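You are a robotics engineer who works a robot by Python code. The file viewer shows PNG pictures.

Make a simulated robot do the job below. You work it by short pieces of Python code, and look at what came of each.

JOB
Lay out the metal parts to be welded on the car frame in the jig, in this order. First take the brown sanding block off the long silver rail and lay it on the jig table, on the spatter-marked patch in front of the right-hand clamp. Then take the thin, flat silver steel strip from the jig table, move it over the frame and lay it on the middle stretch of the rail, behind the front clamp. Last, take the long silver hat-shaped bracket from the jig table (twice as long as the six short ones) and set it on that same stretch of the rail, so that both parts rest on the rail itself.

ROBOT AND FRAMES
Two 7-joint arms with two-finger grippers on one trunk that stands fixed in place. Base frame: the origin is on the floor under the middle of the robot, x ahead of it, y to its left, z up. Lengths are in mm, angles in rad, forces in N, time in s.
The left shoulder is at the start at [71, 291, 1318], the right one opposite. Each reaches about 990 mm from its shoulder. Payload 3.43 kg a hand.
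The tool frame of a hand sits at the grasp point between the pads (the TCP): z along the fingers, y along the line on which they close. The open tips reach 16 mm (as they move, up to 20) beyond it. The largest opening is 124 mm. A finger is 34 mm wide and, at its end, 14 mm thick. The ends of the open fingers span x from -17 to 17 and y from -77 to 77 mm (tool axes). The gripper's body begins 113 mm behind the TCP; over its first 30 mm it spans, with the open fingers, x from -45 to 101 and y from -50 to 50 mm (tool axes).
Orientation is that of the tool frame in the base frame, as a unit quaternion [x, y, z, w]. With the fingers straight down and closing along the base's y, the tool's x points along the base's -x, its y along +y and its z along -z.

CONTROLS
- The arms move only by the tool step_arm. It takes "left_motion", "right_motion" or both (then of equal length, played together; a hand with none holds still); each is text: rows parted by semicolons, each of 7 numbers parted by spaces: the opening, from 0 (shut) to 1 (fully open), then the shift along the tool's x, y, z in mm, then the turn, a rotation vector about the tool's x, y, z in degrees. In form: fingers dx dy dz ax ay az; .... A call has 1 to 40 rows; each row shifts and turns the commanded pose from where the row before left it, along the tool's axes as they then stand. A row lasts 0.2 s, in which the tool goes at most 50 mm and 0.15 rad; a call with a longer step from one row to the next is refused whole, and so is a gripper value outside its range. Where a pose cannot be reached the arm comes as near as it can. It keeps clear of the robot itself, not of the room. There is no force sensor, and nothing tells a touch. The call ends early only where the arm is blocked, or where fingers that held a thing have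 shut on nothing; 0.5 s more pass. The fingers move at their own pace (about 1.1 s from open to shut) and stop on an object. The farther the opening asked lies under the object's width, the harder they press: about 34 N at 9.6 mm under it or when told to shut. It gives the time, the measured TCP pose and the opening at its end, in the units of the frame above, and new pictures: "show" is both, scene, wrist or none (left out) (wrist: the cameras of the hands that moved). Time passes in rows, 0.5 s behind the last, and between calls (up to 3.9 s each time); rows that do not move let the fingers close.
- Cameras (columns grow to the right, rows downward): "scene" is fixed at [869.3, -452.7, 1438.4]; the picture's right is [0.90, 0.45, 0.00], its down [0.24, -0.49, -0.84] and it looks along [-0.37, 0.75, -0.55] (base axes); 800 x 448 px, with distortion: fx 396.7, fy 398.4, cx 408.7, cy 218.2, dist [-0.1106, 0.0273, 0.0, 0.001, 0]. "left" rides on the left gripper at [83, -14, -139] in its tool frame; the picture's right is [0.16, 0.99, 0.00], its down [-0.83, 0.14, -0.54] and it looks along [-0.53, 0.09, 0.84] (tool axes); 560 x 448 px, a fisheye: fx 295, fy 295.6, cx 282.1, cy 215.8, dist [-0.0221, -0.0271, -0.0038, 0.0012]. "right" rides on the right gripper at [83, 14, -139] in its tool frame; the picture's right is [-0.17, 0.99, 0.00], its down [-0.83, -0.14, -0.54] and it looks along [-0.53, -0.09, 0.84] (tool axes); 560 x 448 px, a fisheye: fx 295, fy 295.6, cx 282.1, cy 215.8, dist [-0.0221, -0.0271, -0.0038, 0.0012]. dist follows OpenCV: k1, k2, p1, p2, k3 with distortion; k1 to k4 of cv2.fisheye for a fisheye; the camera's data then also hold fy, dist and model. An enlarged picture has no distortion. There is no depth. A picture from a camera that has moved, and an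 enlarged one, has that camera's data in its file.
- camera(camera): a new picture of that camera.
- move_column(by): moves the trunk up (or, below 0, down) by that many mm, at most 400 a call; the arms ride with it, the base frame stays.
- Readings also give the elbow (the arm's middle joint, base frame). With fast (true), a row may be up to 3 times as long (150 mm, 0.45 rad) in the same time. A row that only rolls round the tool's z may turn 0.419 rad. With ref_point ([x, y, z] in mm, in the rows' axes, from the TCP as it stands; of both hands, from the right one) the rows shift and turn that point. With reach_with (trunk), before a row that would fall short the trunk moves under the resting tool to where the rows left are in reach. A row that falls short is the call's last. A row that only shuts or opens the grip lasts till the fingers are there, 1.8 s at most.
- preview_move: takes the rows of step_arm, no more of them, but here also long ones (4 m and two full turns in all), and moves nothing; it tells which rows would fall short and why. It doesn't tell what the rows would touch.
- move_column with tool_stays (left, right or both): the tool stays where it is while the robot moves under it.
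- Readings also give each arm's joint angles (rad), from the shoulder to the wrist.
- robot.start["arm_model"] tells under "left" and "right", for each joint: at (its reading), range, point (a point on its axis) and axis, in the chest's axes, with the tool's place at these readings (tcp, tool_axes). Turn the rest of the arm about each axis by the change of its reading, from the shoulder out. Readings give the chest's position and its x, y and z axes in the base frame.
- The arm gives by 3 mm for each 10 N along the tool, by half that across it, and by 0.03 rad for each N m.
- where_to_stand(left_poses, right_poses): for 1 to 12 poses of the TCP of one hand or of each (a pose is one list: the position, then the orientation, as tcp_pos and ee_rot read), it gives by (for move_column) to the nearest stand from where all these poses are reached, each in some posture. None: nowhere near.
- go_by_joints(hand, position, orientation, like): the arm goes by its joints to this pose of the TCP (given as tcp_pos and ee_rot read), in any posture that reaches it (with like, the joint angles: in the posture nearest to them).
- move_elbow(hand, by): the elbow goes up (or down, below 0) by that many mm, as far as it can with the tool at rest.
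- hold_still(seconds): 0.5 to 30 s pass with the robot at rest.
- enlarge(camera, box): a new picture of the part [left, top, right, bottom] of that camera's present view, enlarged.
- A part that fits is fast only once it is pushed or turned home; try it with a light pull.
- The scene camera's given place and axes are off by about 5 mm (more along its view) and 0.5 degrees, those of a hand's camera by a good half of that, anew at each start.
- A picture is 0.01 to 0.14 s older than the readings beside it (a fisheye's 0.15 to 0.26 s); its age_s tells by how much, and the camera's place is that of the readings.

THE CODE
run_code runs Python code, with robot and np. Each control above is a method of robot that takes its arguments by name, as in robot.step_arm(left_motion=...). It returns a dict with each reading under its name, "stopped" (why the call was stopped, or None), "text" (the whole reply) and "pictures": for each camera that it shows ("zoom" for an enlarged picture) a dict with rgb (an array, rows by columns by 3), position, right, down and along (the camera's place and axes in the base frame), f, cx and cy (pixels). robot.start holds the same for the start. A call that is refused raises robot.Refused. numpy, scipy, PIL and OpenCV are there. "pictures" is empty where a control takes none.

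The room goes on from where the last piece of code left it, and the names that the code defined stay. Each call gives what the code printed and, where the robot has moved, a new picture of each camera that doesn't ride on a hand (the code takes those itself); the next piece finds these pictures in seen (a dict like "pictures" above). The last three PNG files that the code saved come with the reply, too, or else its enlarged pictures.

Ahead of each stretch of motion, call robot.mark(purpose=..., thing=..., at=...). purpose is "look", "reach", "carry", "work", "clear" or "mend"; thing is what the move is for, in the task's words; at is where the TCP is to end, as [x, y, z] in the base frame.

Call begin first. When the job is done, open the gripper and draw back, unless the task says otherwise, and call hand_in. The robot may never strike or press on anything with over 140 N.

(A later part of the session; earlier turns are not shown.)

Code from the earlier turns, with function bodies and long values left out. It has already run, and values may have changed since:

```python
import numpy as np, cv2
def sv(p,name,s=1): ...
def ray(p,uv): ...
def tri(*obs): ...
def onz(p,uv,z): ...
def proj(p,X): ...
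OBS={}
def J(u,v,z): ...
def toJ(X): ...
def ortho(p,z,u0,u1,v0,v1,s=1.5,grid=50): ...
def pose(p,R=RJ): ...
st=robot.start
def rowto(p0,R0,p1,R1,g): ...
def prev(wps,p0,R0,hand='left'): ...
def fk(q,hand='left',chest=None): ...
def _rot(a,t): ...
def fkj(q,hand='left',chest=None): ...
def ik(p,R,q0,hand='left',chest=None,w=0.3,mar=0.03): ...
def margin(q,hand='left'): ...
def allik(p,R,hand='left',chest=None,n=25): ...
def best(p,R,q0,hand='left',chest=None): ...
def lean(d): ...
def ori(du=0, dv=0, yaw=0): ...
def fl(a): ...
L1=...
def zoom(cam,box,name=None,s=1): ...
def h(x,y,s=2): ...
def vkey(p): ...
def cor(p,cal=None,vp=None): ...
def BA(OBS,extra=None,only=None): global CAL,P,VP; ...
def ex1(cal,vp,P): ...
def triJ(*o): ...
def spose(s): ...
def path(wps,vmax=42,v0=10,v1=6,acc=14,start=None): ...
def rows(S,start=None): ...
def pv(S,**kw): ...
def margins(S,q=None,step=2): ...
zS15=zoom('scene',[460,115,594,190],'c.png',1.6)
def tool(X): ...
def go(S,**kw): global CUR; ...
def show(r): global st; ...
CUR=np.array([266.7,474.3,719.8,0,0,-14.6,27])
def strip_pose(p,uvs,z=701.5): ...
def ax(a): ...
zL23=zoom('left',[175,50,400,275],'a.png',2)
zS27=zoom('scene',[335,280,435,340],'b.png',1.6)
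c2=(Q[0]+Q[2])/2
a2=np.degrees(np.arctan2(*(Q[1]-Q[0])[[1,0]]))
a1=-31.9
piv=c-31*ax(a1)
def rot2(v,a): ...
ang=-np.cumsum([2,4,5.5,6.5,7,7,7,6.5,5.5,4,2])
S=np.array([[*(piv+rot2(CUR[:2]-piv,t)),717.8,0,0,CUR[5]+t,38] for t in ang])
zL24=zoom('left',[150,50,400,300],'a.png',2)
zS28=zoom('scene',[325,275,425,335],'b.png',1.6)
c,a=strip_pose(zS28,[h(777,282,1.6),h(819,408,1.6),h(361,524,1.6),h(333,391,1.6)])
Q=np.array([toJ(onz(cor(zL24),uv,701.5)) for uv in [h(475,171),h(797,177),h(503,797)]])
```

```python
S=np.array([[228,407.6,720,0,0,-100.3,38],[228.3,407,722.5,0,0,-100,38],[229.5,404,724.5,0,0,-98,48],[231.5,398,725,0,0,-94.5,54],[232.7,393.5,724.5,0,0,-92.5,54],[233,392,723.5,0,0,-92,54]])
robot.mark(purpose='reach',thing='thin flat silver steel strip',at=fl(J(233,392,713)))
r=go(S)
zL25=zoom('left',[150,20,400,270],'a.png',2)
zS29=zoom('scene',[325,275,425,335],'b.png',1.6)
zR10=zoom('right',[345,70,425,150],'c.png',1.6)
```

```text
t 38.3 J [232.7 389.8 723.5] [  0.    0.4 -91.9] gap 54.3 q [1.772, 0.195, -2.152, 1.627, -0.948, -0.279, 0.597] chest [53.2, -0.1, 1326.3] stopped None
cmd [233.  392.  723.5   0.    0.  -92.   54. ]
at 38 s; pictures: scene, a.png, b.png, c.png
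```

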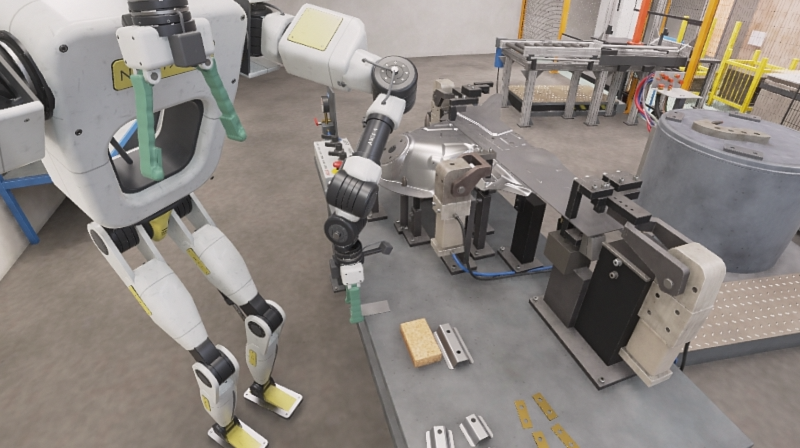

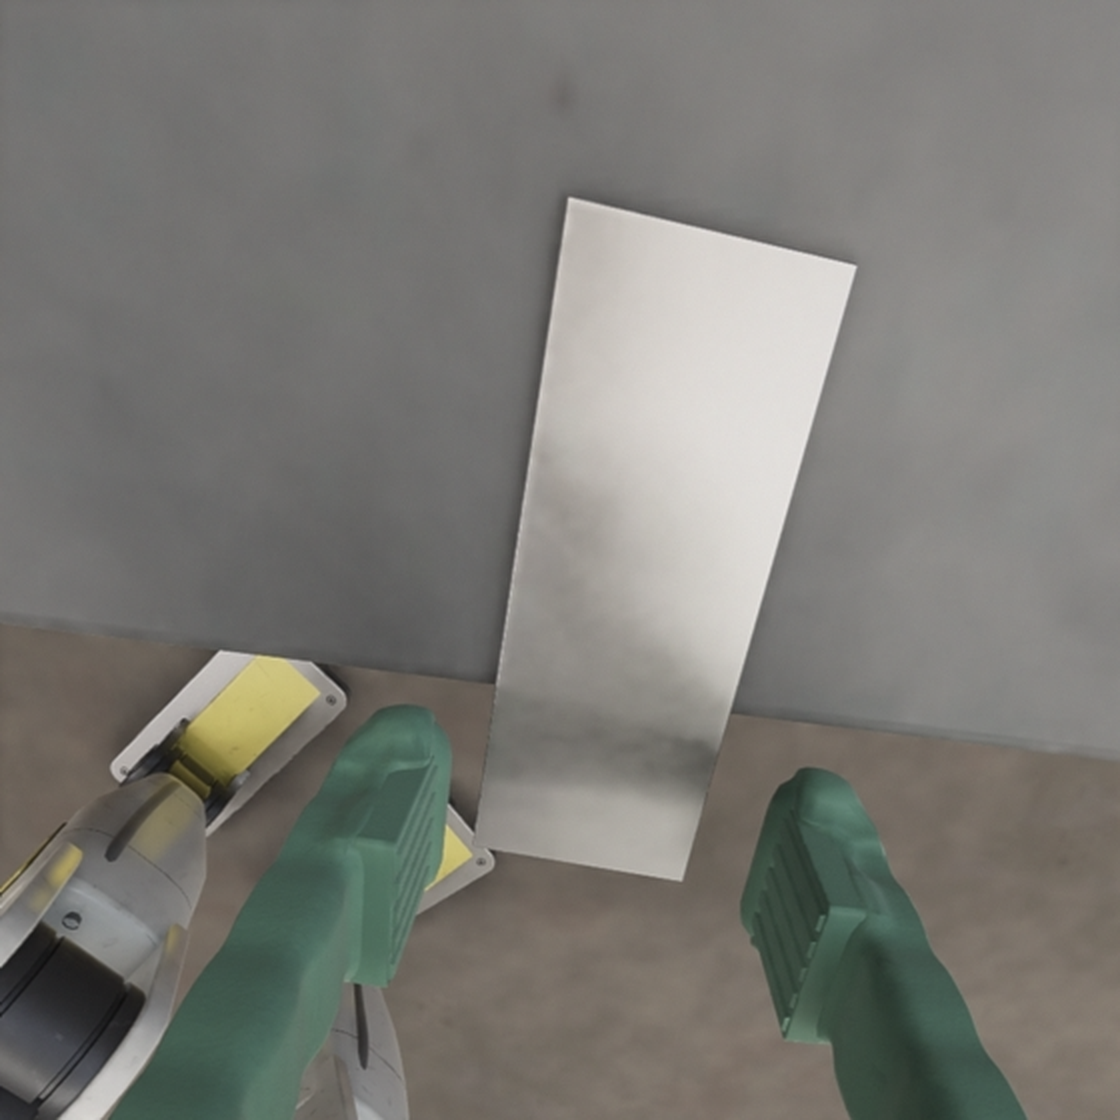

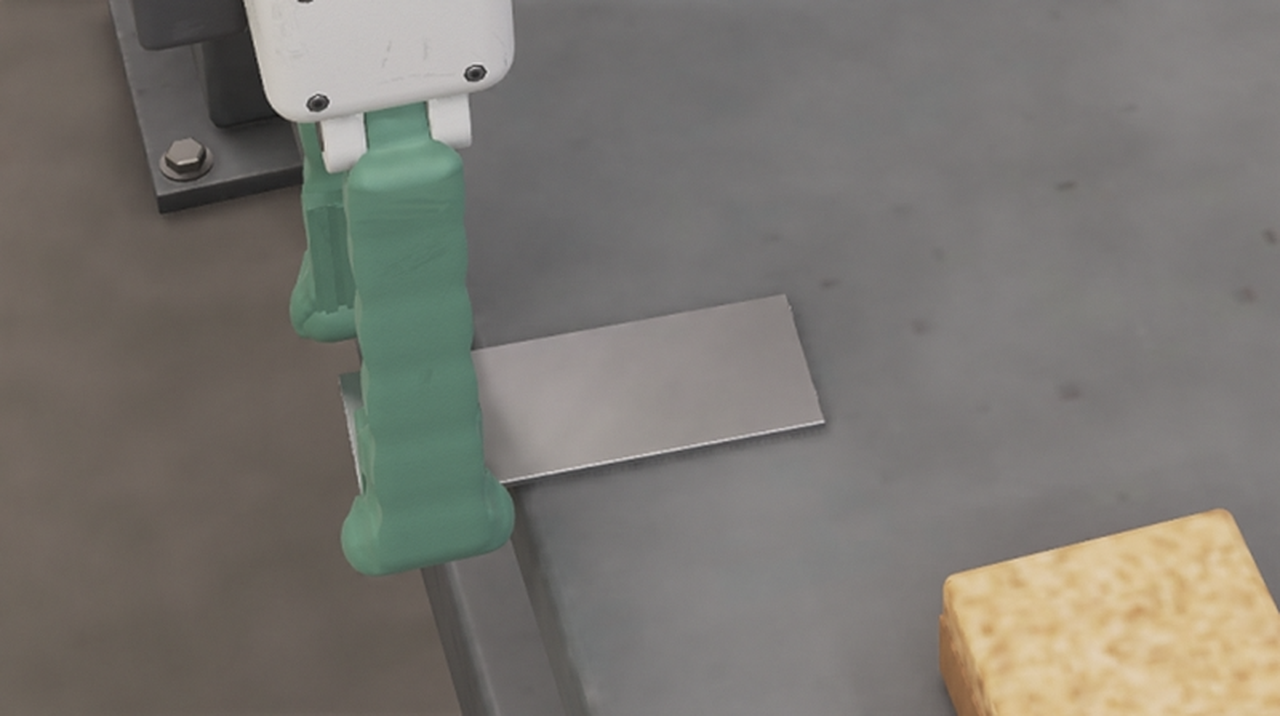

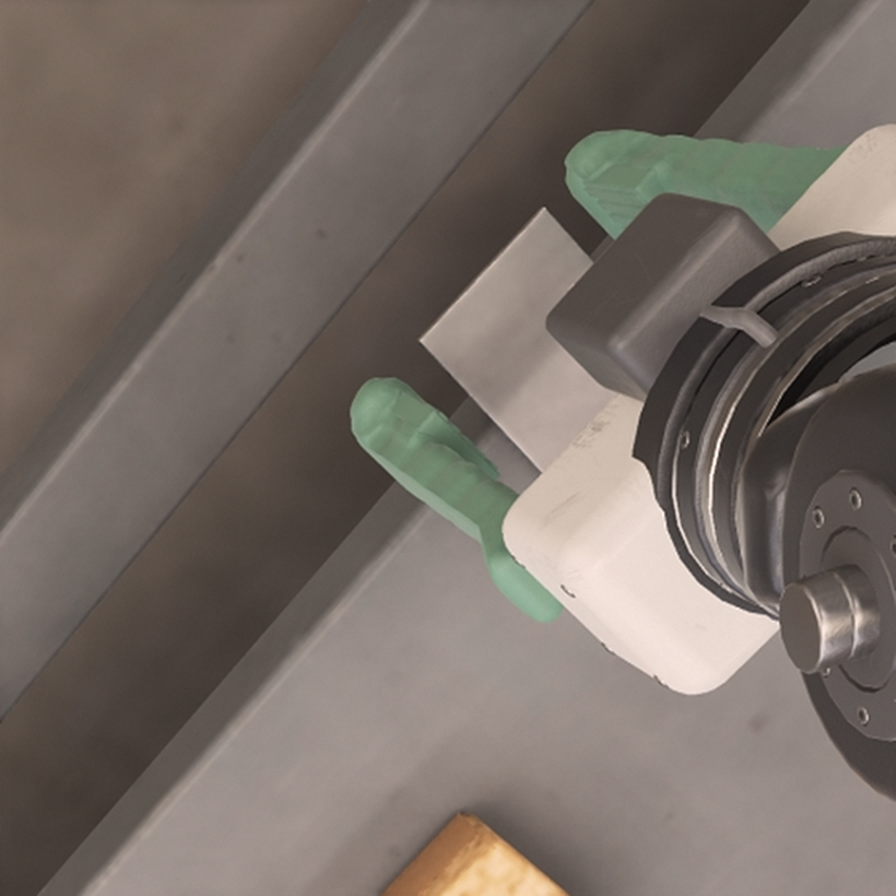

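```python
c,a=strip_pose(zL25,[h(568,197),h(857,266),h(682,881),h(474,846)])
E=[toJ(onz(cor(zL25),uv,699)) for uv in [h(1,624),h(1118,759)]];print(E)
m=toJ(np.array(st['left_tcp_pos']));vE=np.interp(232,[E[0][0],E[1][0]],[E[0][1],E[1][1]])
vt=vE-20.5;ut=c[0]+(vt-c[1])/np.tan(np.radians(a))
g=CUR[:2]+[ut-m[0],vt-m[1]];print(vE,ut,vt,g,a)
assert np.abs(g-CUR[:2]).max()<5 and abs(a+92)<4
S=np.array([[*((g+CUR[:2])/2),721,0,0,(a+CUR[5])/2,51],[*g,717,0,0,a,47],[*g,714.3,0,0,a,47],[*g,712.8,0,0,a,47],[*g,712.8,0,0,a,28]])
robot.mark(purpose='reach',thing='thin flat silver steel strip',at=fl(J(*S[-1,:3])))
r=go(S)
zL26=zoom('left',[150,20,400,270],'a.png',2)
zS30=zoom('scene',[325,275,425,335],'b.png',1.6)
zR11=zoom('right',[345,70,425,150],'c.png',1.6)
```

```text
[[216.2 481.8 701.5]
 [256.6 479.3 701.5]
 [250.1 378.1 701.5]
 [210.  380.7 701.5]] [233.3 430.  701.5] -93.59250170839962 [101.3  40.5 101.4  40.2]
[array([128.8, 411.7, 699. ]), array([324.5, 412.3, 699. ])]
412.03164119116224 230.8395266252709 391.53164119116224 [231.1 393.7] -93.59250170839962
t 39.9 J [232.6 392.5 711. ] [ -0.    0.3 -93.5] gap 40.1 q [1.754, 0.192, -2.164, 1.599, -0.927, -0.279, 0.548] chest [53.2, -0.1, 1326.3] stopped None
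cmd [231.1 393.7 712.8   0.    0.  -93.6  28. ]
at 40 s; pictures: scene, a.png, b.png, c.png
```

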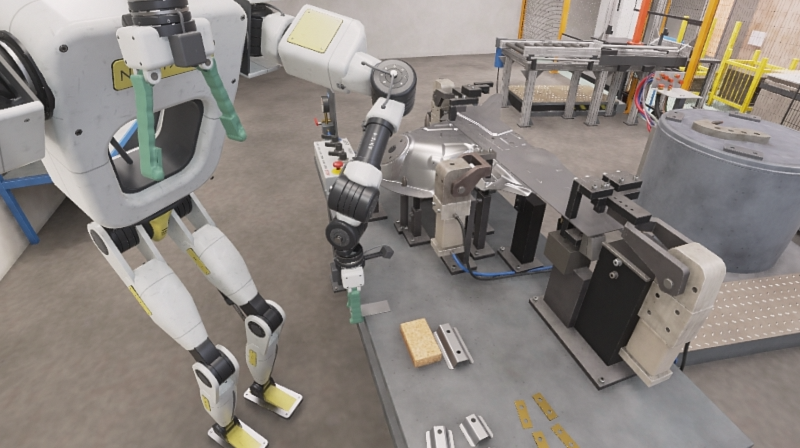

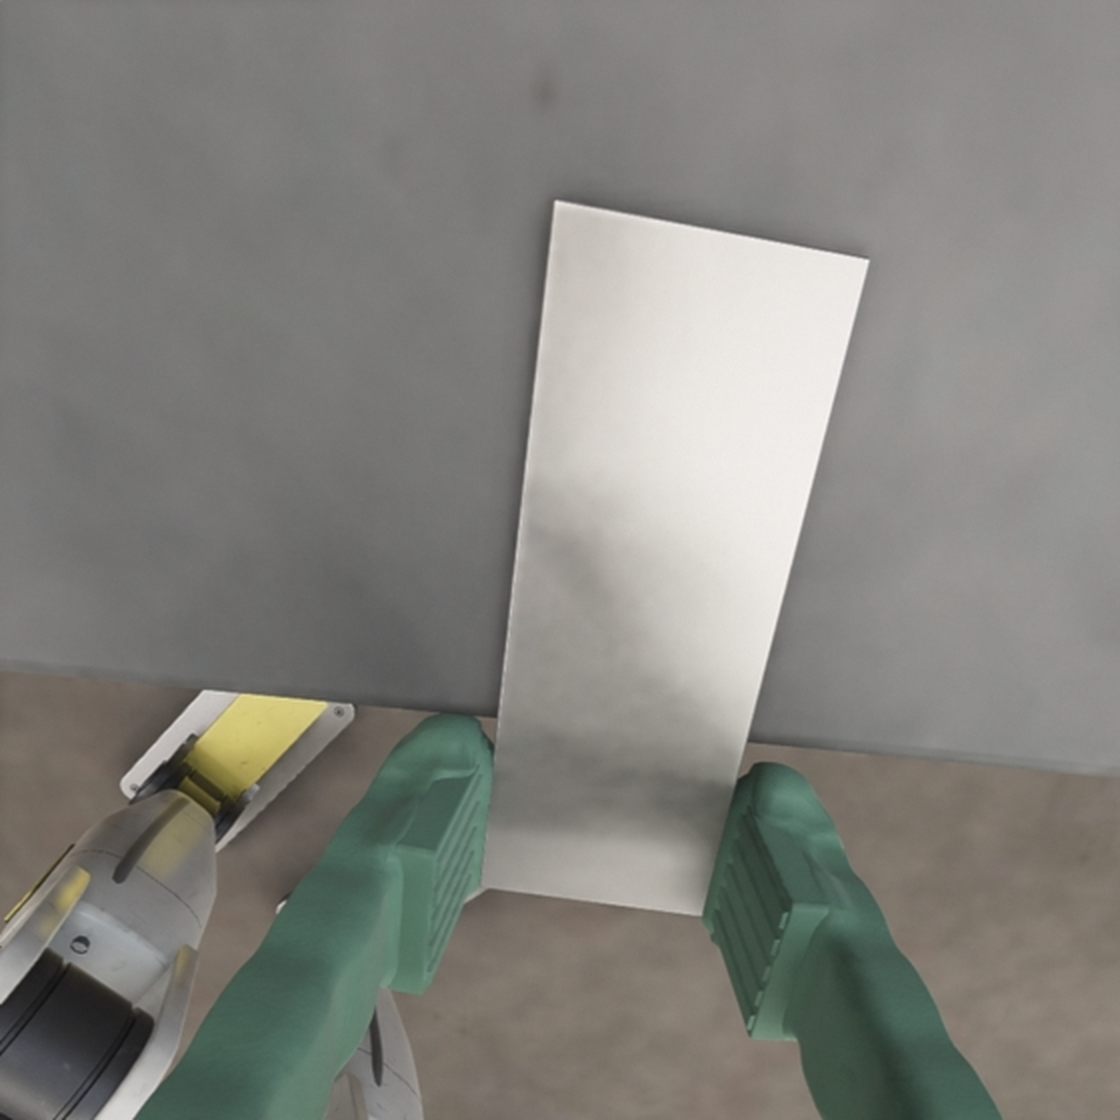

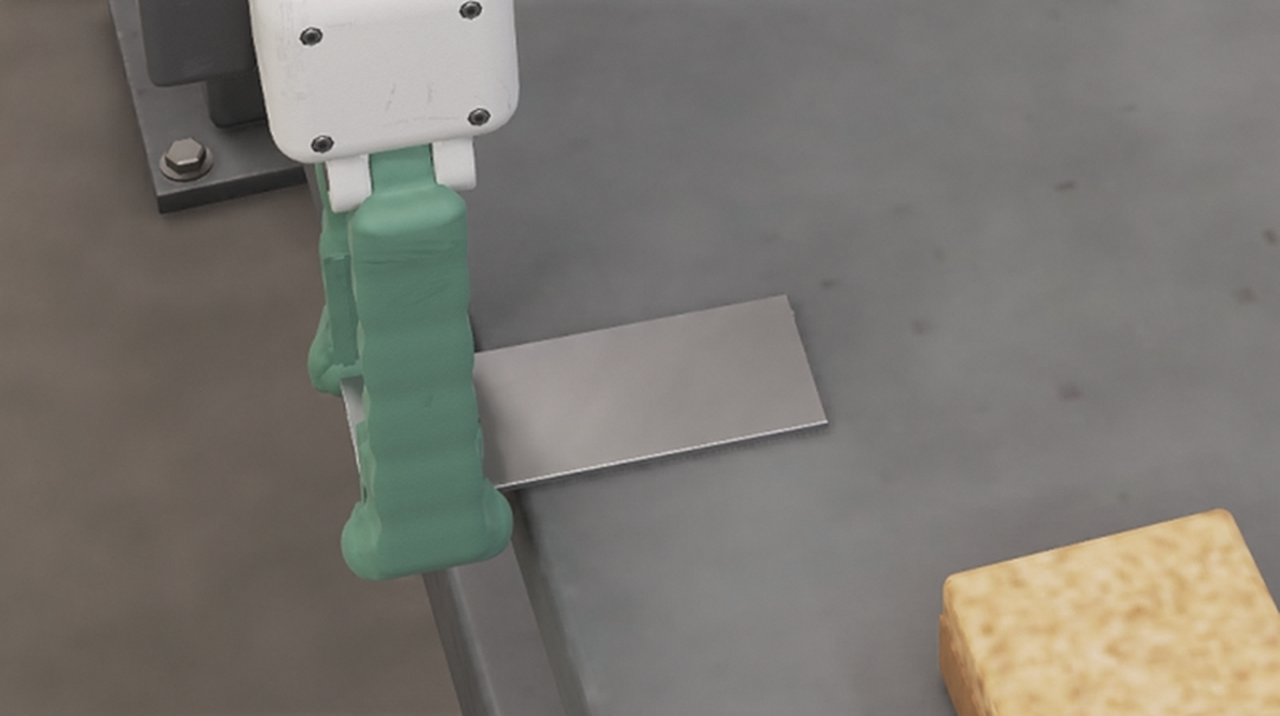

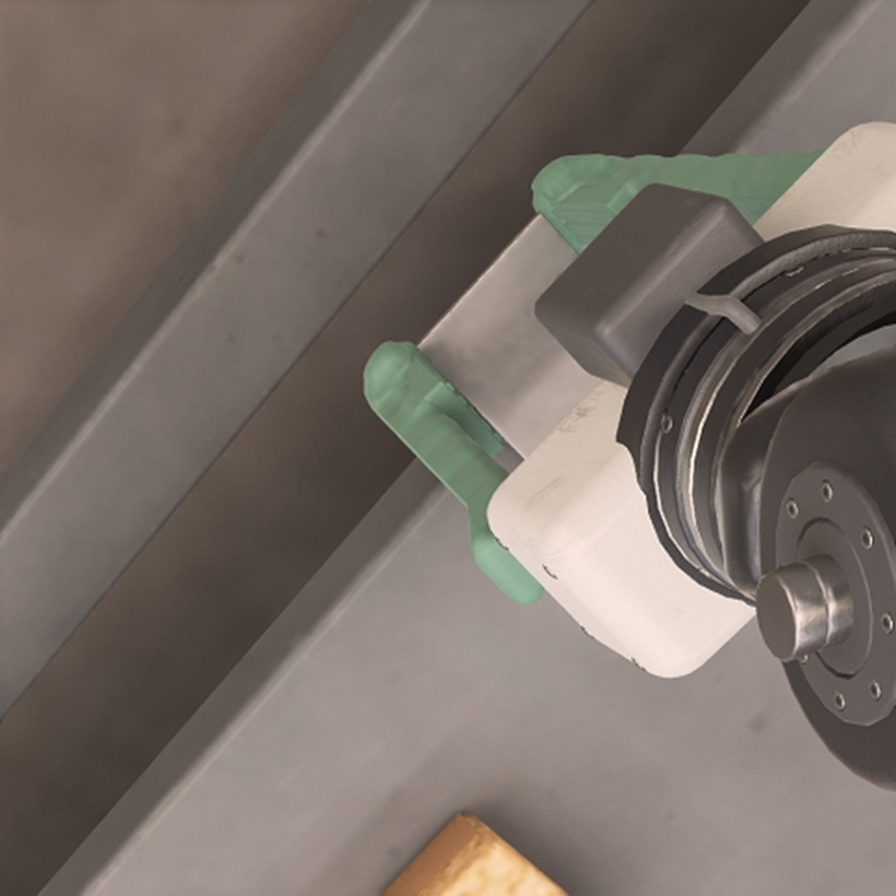

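```python
robot.mark(purpose='carry',thing='thin flat silver steel strip',at=fl(J(85,885,1003)))
S=path([[231.1,393.7,726,0,0,-93.6,28],[236,415,755,0,0,-88,28]],v0=3,v1=8,acc=3,vmax=16)
r=go(S)
zL27=zoom('left',[150,20,400,270],'a.png',2)
zS31=zoom('scene',[325,260,425,320],'b.png',1.6)
sv(np.vstack([ortho(p,981.3,-120,320,800,1030,2.2,20) for p in (zS15,L1)]),'o1.png')
```

```text
t 41.7 J [236.6 412.4 752.9] [  0.    0.4 -88. ] gap 40.1 q [1.829, 0.241, -2.124, 1.66, -0.983, -0.234, 0.651] chest [52.8, 1.0, 1328.0] stopped None
cmd [236. 415. 755.   0.   0. -88.  28.]
at 42 s; pictures: scene, a.png, b.png, o1.png
```

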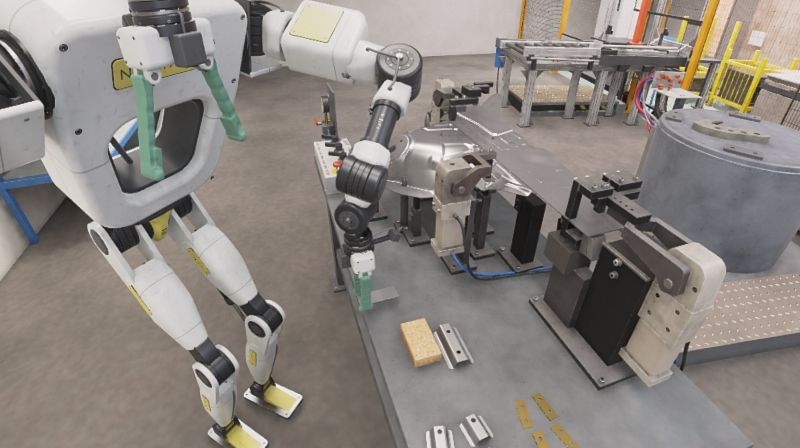

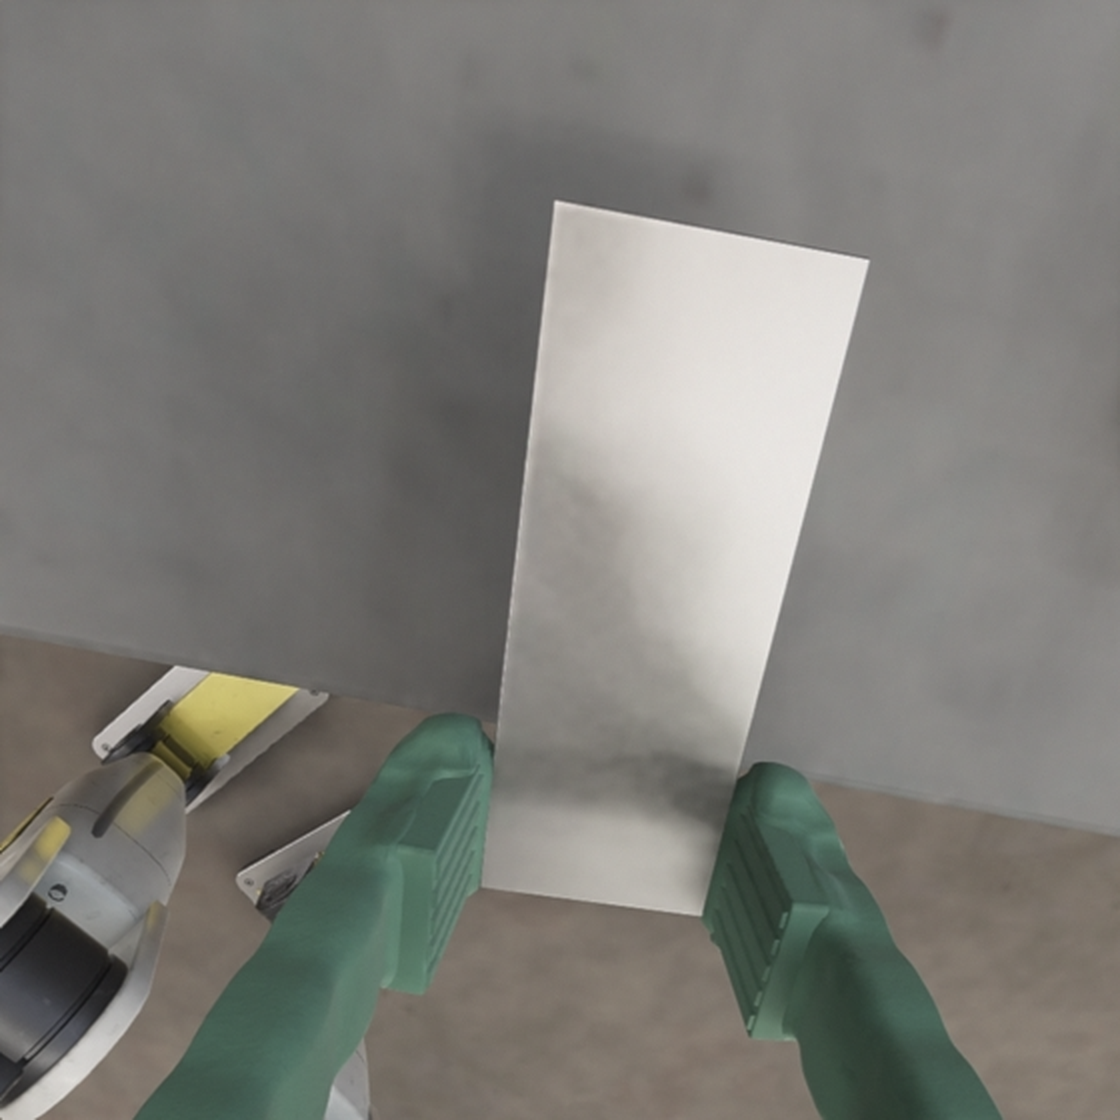

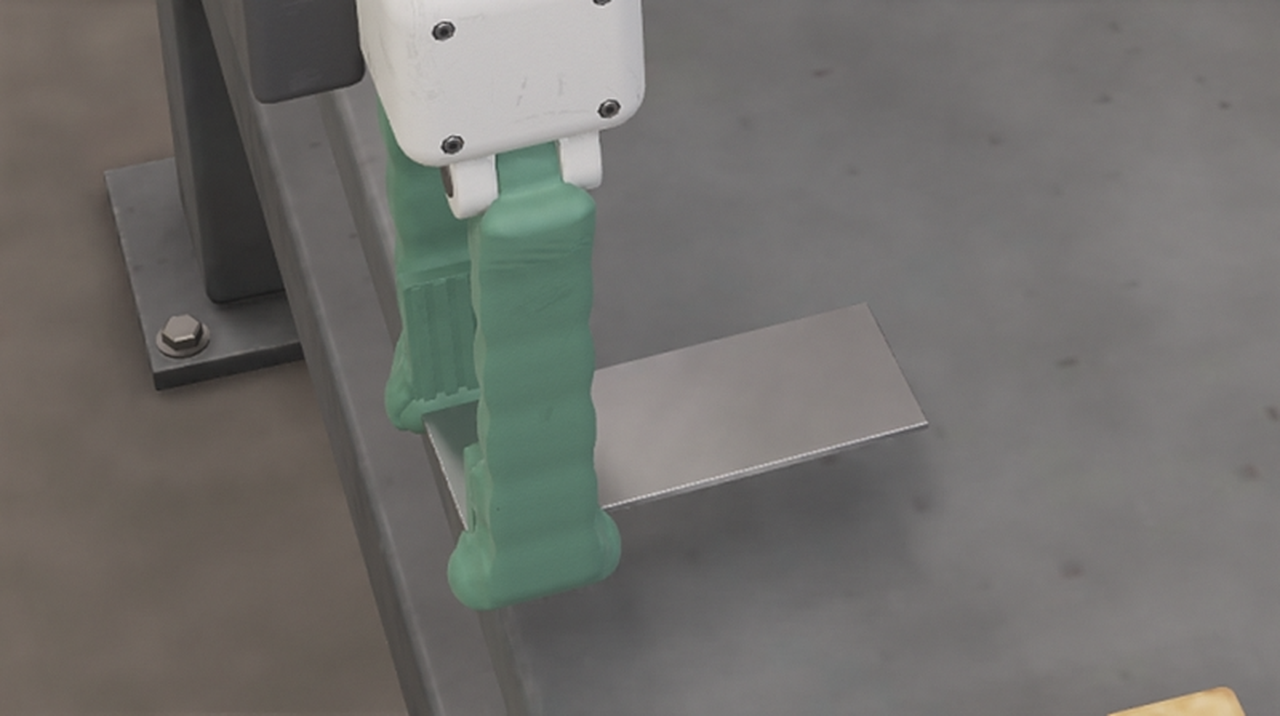

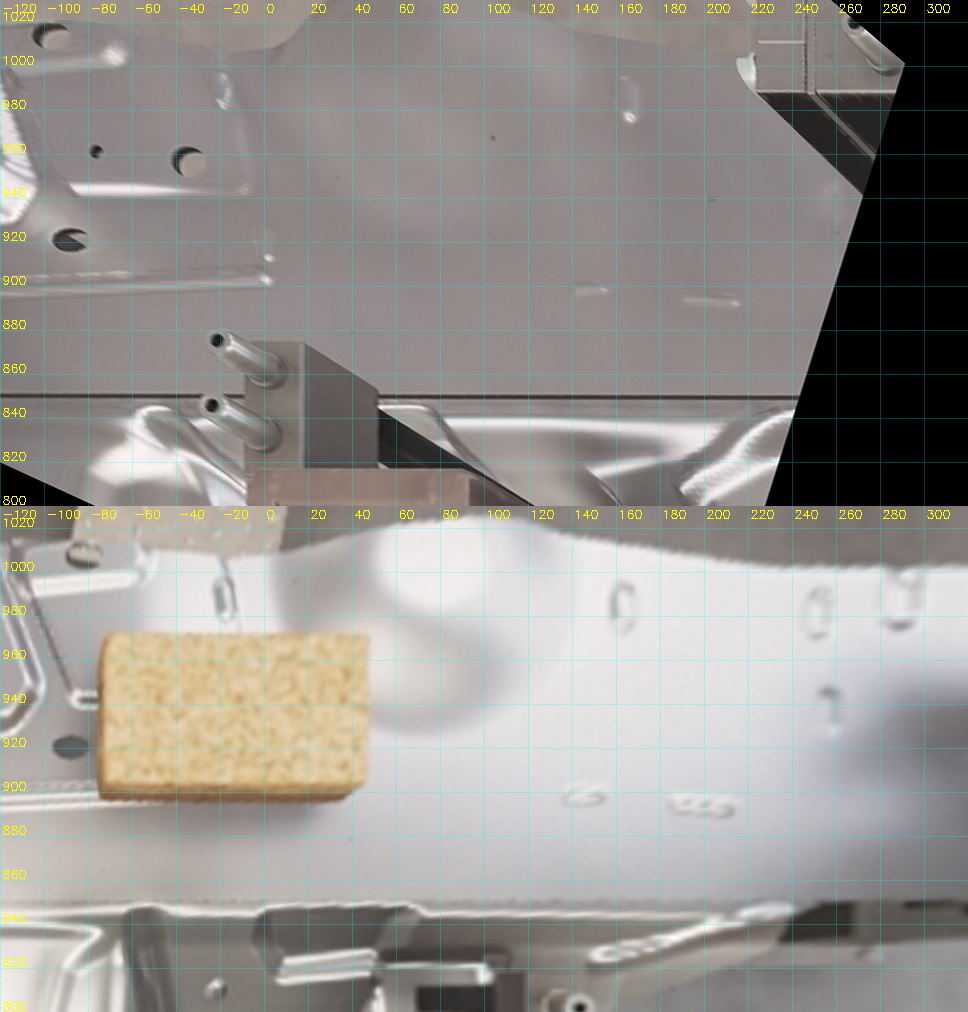

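```python
STRIP_T=[]
for o in [((zL27,h(555,201)),(zS31,h(864,303,1.6))),((zL27,h(869,261)),(zS31,h(928,423,1.6)))]:
    X,e=tri(*[(cor(p),uv) for p,uv in o]);print(tool(X),e)
S=path([[246,465,900,0,0,-55,28],[236,540,1075,1,1,-25,28],[175,700,1118,5,5,-6,28],[110,862,1092,6,5,0,28],[98,891,1030,6,0,0,28]],v0=8,v1=3,acc=5,vmax=38)
margins(S,step=3);pv(S)
r=go(S)
zL28=zoom('left',[150,20,400,270],'a.png',2)
zS32=zoom('scene',[470,125,570,181],'b.png',1.6)
L8=robot.camera(camera='left')['pictures']['left'];L8['cam']='L';sv(L8,'c.png',2)
```

```text
[ 89.5 -20.7   8.5] [0.1, 0.1]
[90.  19.5  8.2] [0.1, 0.1]
[np.float64(0.46), np.float64(0.45), np.float64(0.43), np.float64(0.42), np.float64(0.39), np.float64(0.33), np.float64(0.29), np.float64(0.26), np.float64(0.25), np.float64(0.25), np.float64(0.24), np.float64(0.24)]
32 every row is in reach
t 48.6 J [  97.   890.  1027.7] [ 6.3 -0.1  0. ] gap 40.1 q [2.267, 0.602, -2.36, 0.691, -1.192, 0.693, 0.942] chest [54.6, -0.8, 1327.3] stopped None
cmd [  98.  891. 1030.    6.   -0.    0.   28.]
at 49 s; pictures: scene, a.png, b.png, c.png
```

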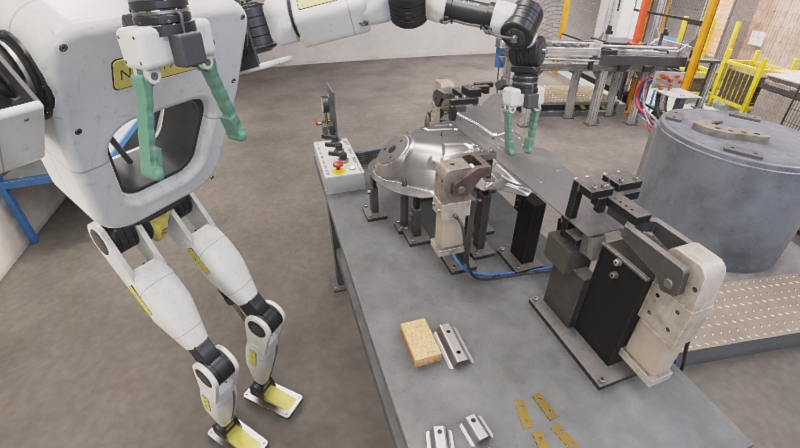

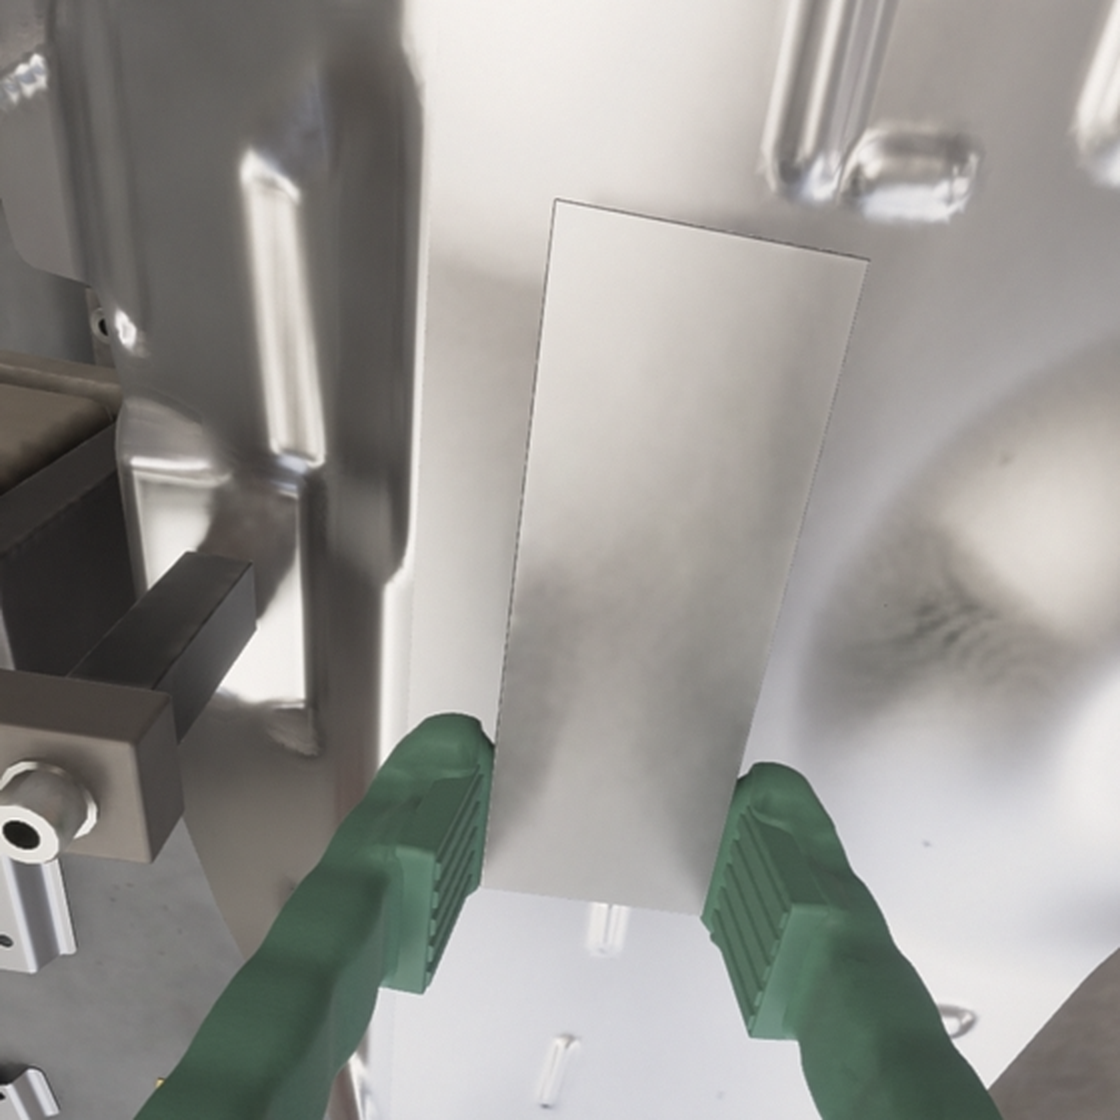

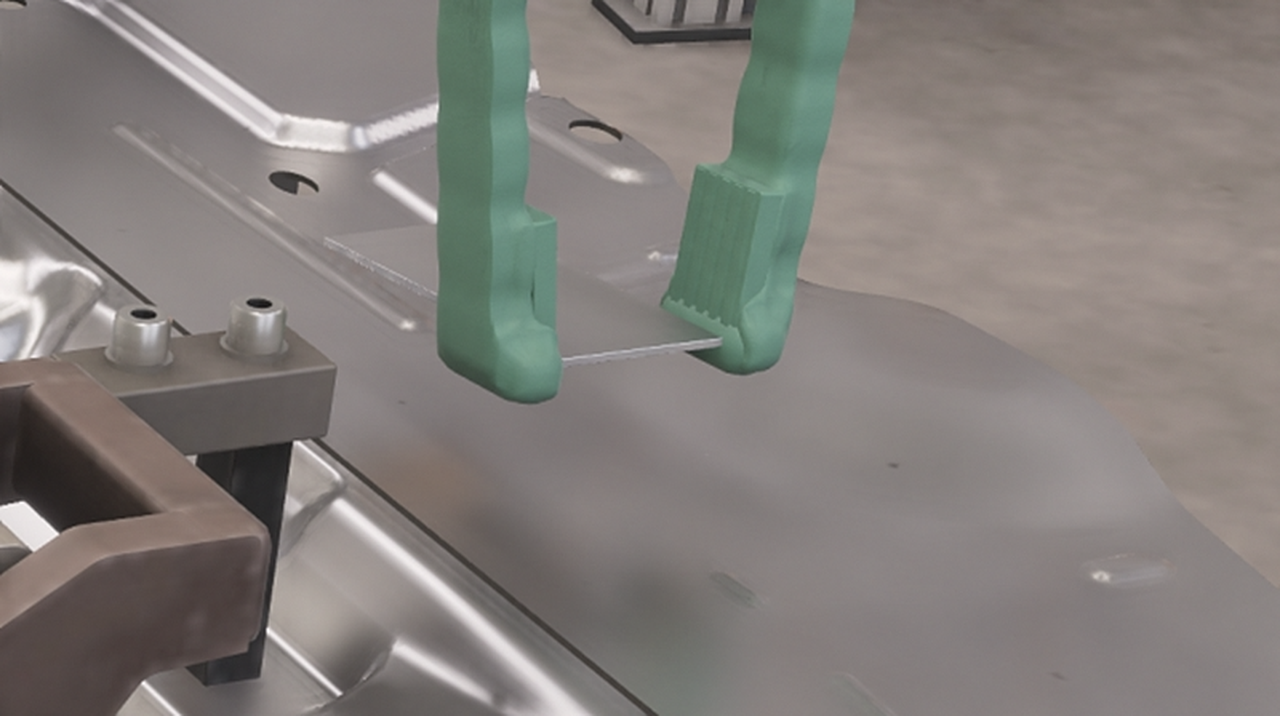

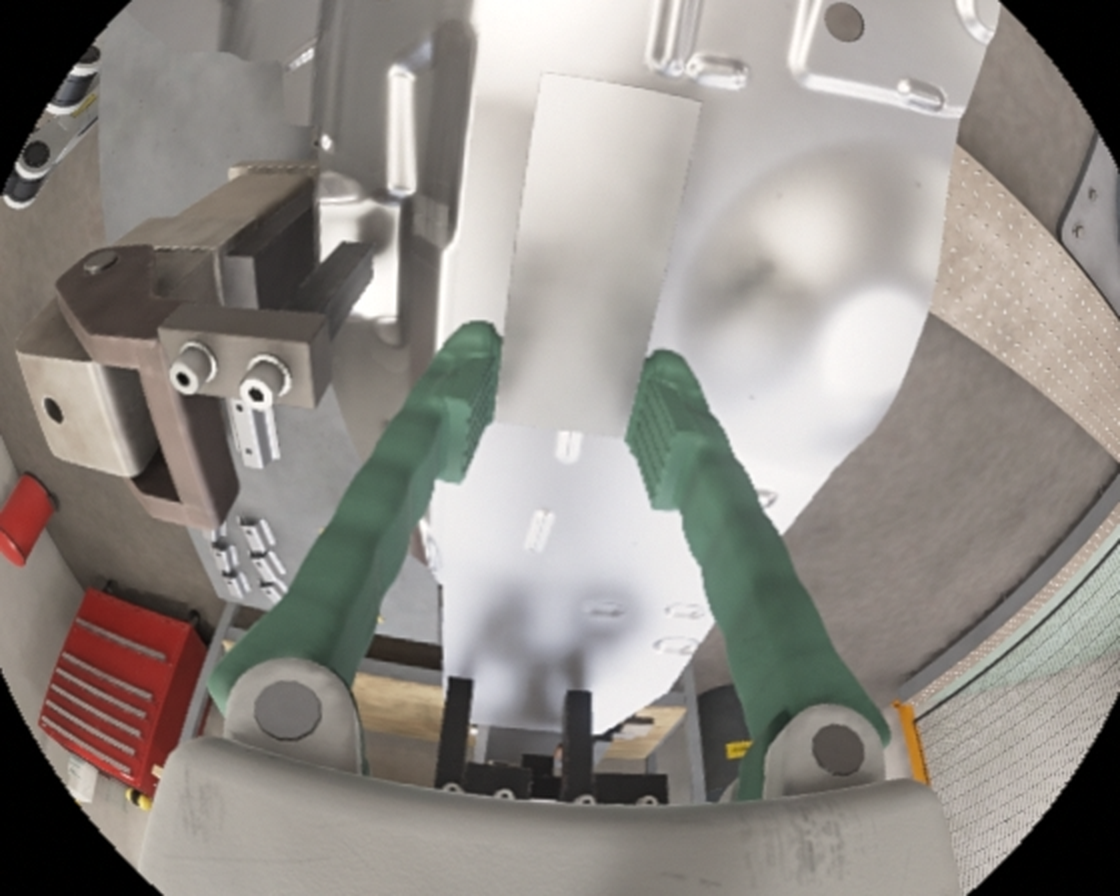

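```python
OBS['dot'].append((zL28,h(926,844)));OBS['bolt2'].append((zL28,h(21,833)));OBS['dot2'].append((zL28,h(720,1095)))
BA(OBS,ex1,only=['dot','dot2','dot3','bolt2','hole0','hole1','spot'])
for o in [((zL28,h(555,200)),(zS32,h(324,238,1.6))),((zL28,h(702,914)),(zS32,h(722,338,1.6))),((zL28,h(482,886)),(zS32,h(562,358,1.6)))]: print(triJ(*o))
S=np.array([[98.5,891,z,6,0,0,28] for z in (1025,1018,1012,1007.5,1005,1004)])
robot.mark(purpose='carry',thing='thin flat silver steel strip',at=fl(J(98,890,1002)))
r=go(S)
zL29=zoom('left',[150,20,400,270],'a.png',2)
zS33=zoom('scene',[470,125,570,181],'b.png',1.6)
```

```text
{'S': array([  0.59,   0.87, -10.3 ,   0.26,   0.12,  -0.48]), 'L': array([-0.07,  1.11, -1.51, -0.17, -0.22, -0.  ]), 'R': array([ 3.62, -0.58, -0.97,  0.15,  0.02,  0.09])} 39.63401403190478 [1.08 1.14 1.82 0.11 0.1  0.09]
hole0 [378.  581.5 722.2] sd [1.2 1.2 1.9] [0.2, 0.3, 0.2, 0.2]
hole1 [439.6 581.6 722.2] sd [1.2 1.2 1.9] [0.1, 0.3, 0.4]
spot [426.3 526.3 700.9] sd [1.2 1.2 2. ] [0.0, 0.2, 0.2]
bolt2 [  97.5  803.2 1038.9] sd [1.2 1.1 1.9] [0.8, 1.2, 0.2, 0.3, 0.1]
dot [109.5 962.1 985.4] sd [1.3 1.2 2. ] [0.4, 0.4, 0.6, 0.3]
dot2 [201.4 940.  981.6] sd [1.3 1.2 2. ] [0.5, 0.3, 0.1, 0.3]
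dot3 [ 39.1 879.  982. ] sd [1.3 1.1 2. ] [0.2, 0.1, 0.3]
(array([   9.9,  870.3, 1011.5]), [0.3, 0.3])
(array([ 108.4,  911. , 1021.7]), [0.3, 0.3])
(array([ 108.6,  871.5, 1022.3]), [0.2, 0.2])
t 50.0 J [  96.4  889.6 1002.4] [ 6.3 -0.1  0. ] gap 40.1 q [2.22, 0.614, -2.328, 0.698, -1.159, 0.658, 0.958] chest [54.1, -0.4, 1327.3] stopped None
cmd [  98.5  891.  1004.     6.     0.     0.    28. ]
at 50 s; pictures: scene, a.png, b.png
```

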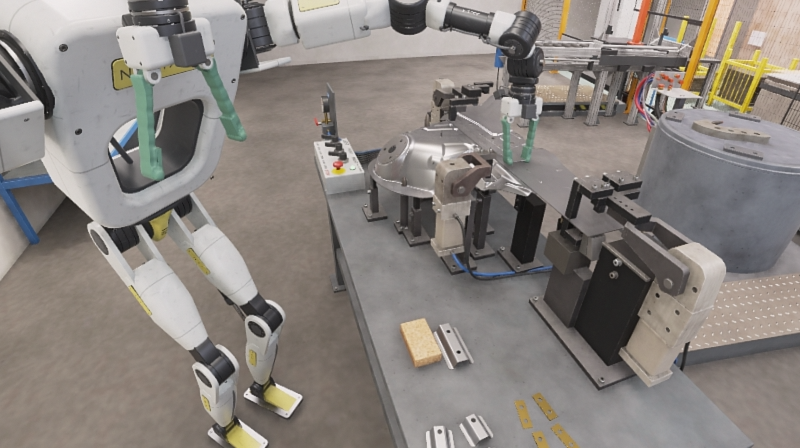

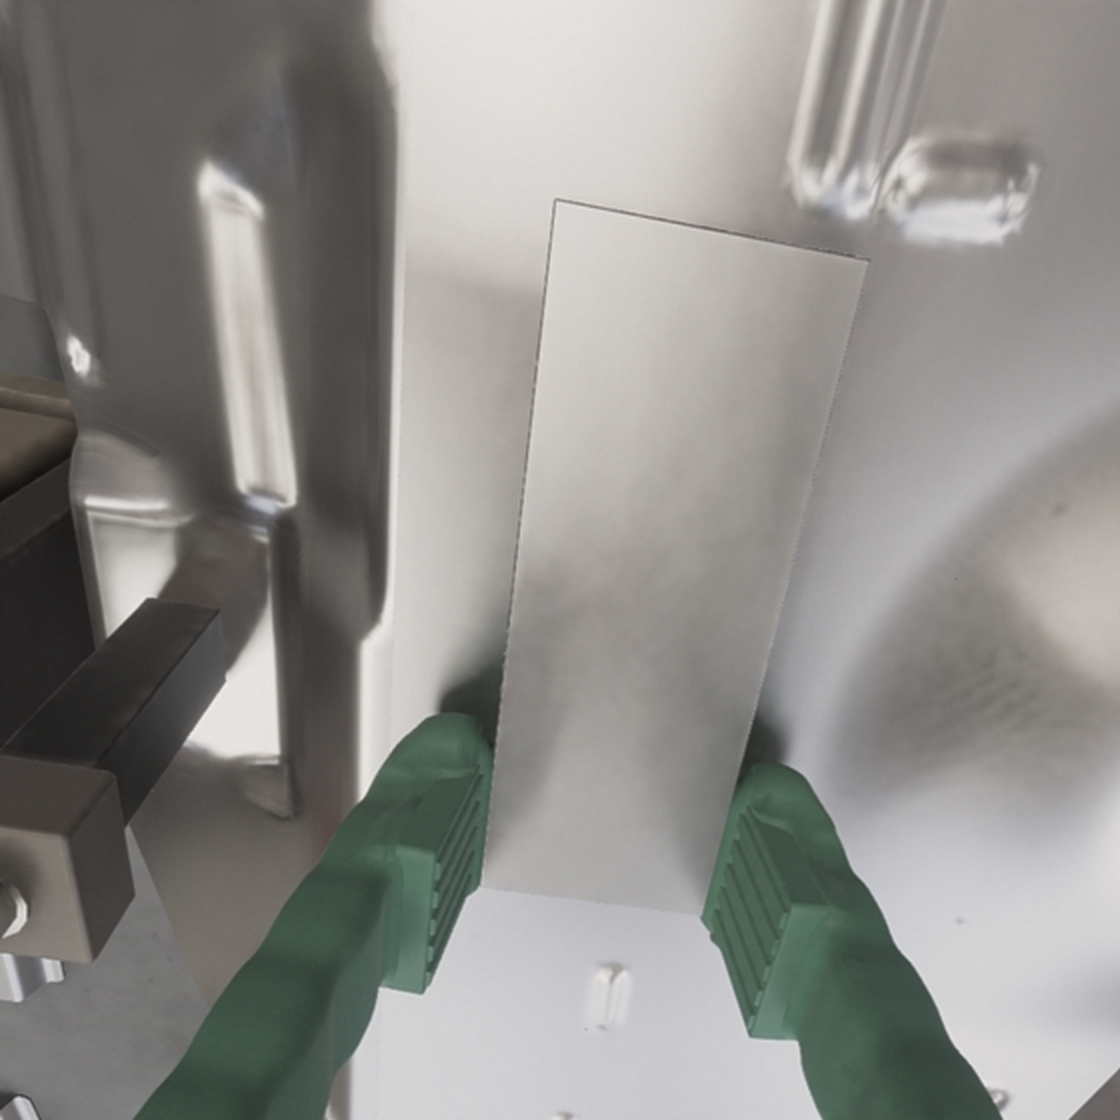

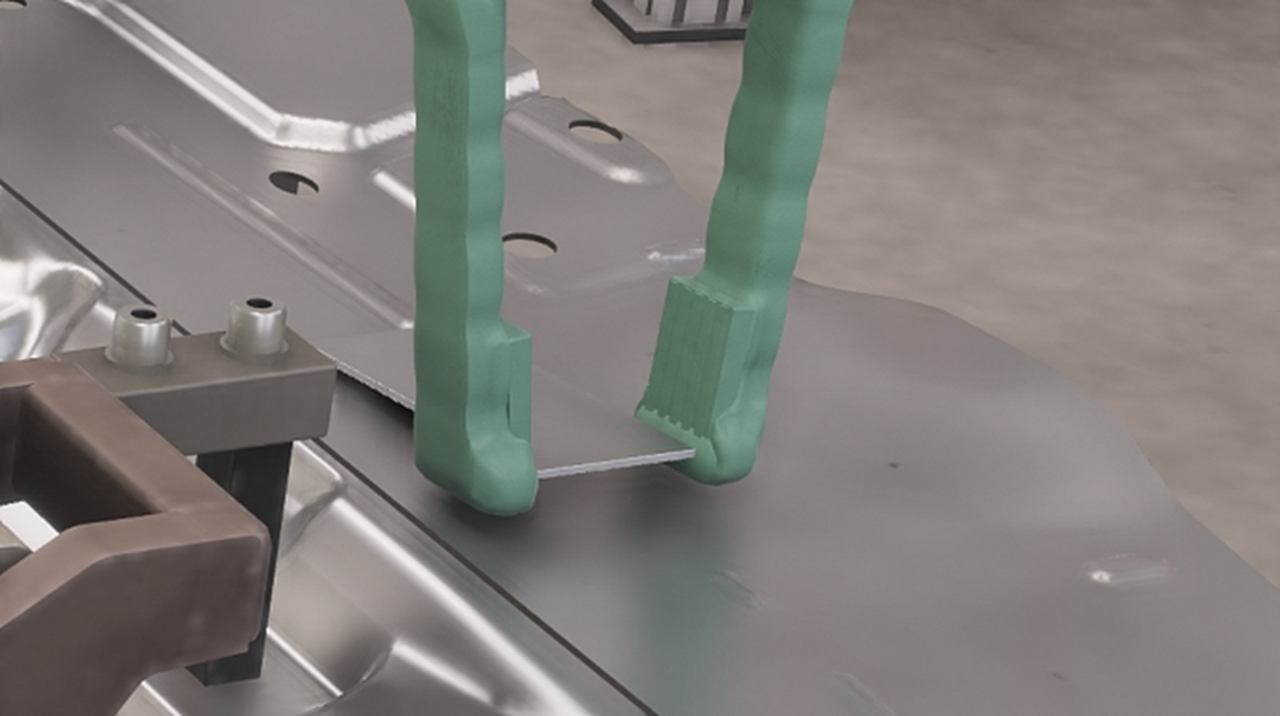

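```python
r=go(np.array([[100,891,1002.3,6.3,0,0,28],[100.5,891,1001.3,6.5,0,0,28]]))
zL30=zoom('left',[150,20,400,270],'c.png',1.5)
robot.mark(purpose='clear',thing='thin flat silver steel strip',at=fl(J(101,888,1035)))
r=go(np.array([[100.5,891,1001.3,6.5,0,0,48],[100.5,891,1005,6.5,0,0,48],[100.5,891,1012,6.5,0,0,48],[100.5,890.5,1022,6.5,.7,0,48],[101,888,1035,6.5,2,0,48]]))
zL31=zoom('left',[150,20,400,270],'a.png',2)
zS34=zoom('scene',[470,125,570,181],'b.png',1.6)
```

```text
t 50.8 J [  98.4  889.1 1000.9] [ 6.3 -0.2  0.1] gap 40.1 q [2.213, 0.604, -2.332, 0.681, -1.155, 0.668, 0.96] chest [53.1, -1.4, 1327.0] stopped None
cmd [ 100.5  891.  1001.3    6.5    0.     0.    28. ]
t 52.7 J [ 100.4  886.7 1033.9] [6.8 2.1 0.1] gap 47.9 q [2.295, 0.668, -2.267, 0.817, -1.196, 0.552, 0.99] chest [53.1, -1.2, 1327.0] stopped None
cmd [ 101.   888.  1035.     6.5    2.     0.    48. ]
at 53 s; pictures: scene, c.png, a.png, b.png
```

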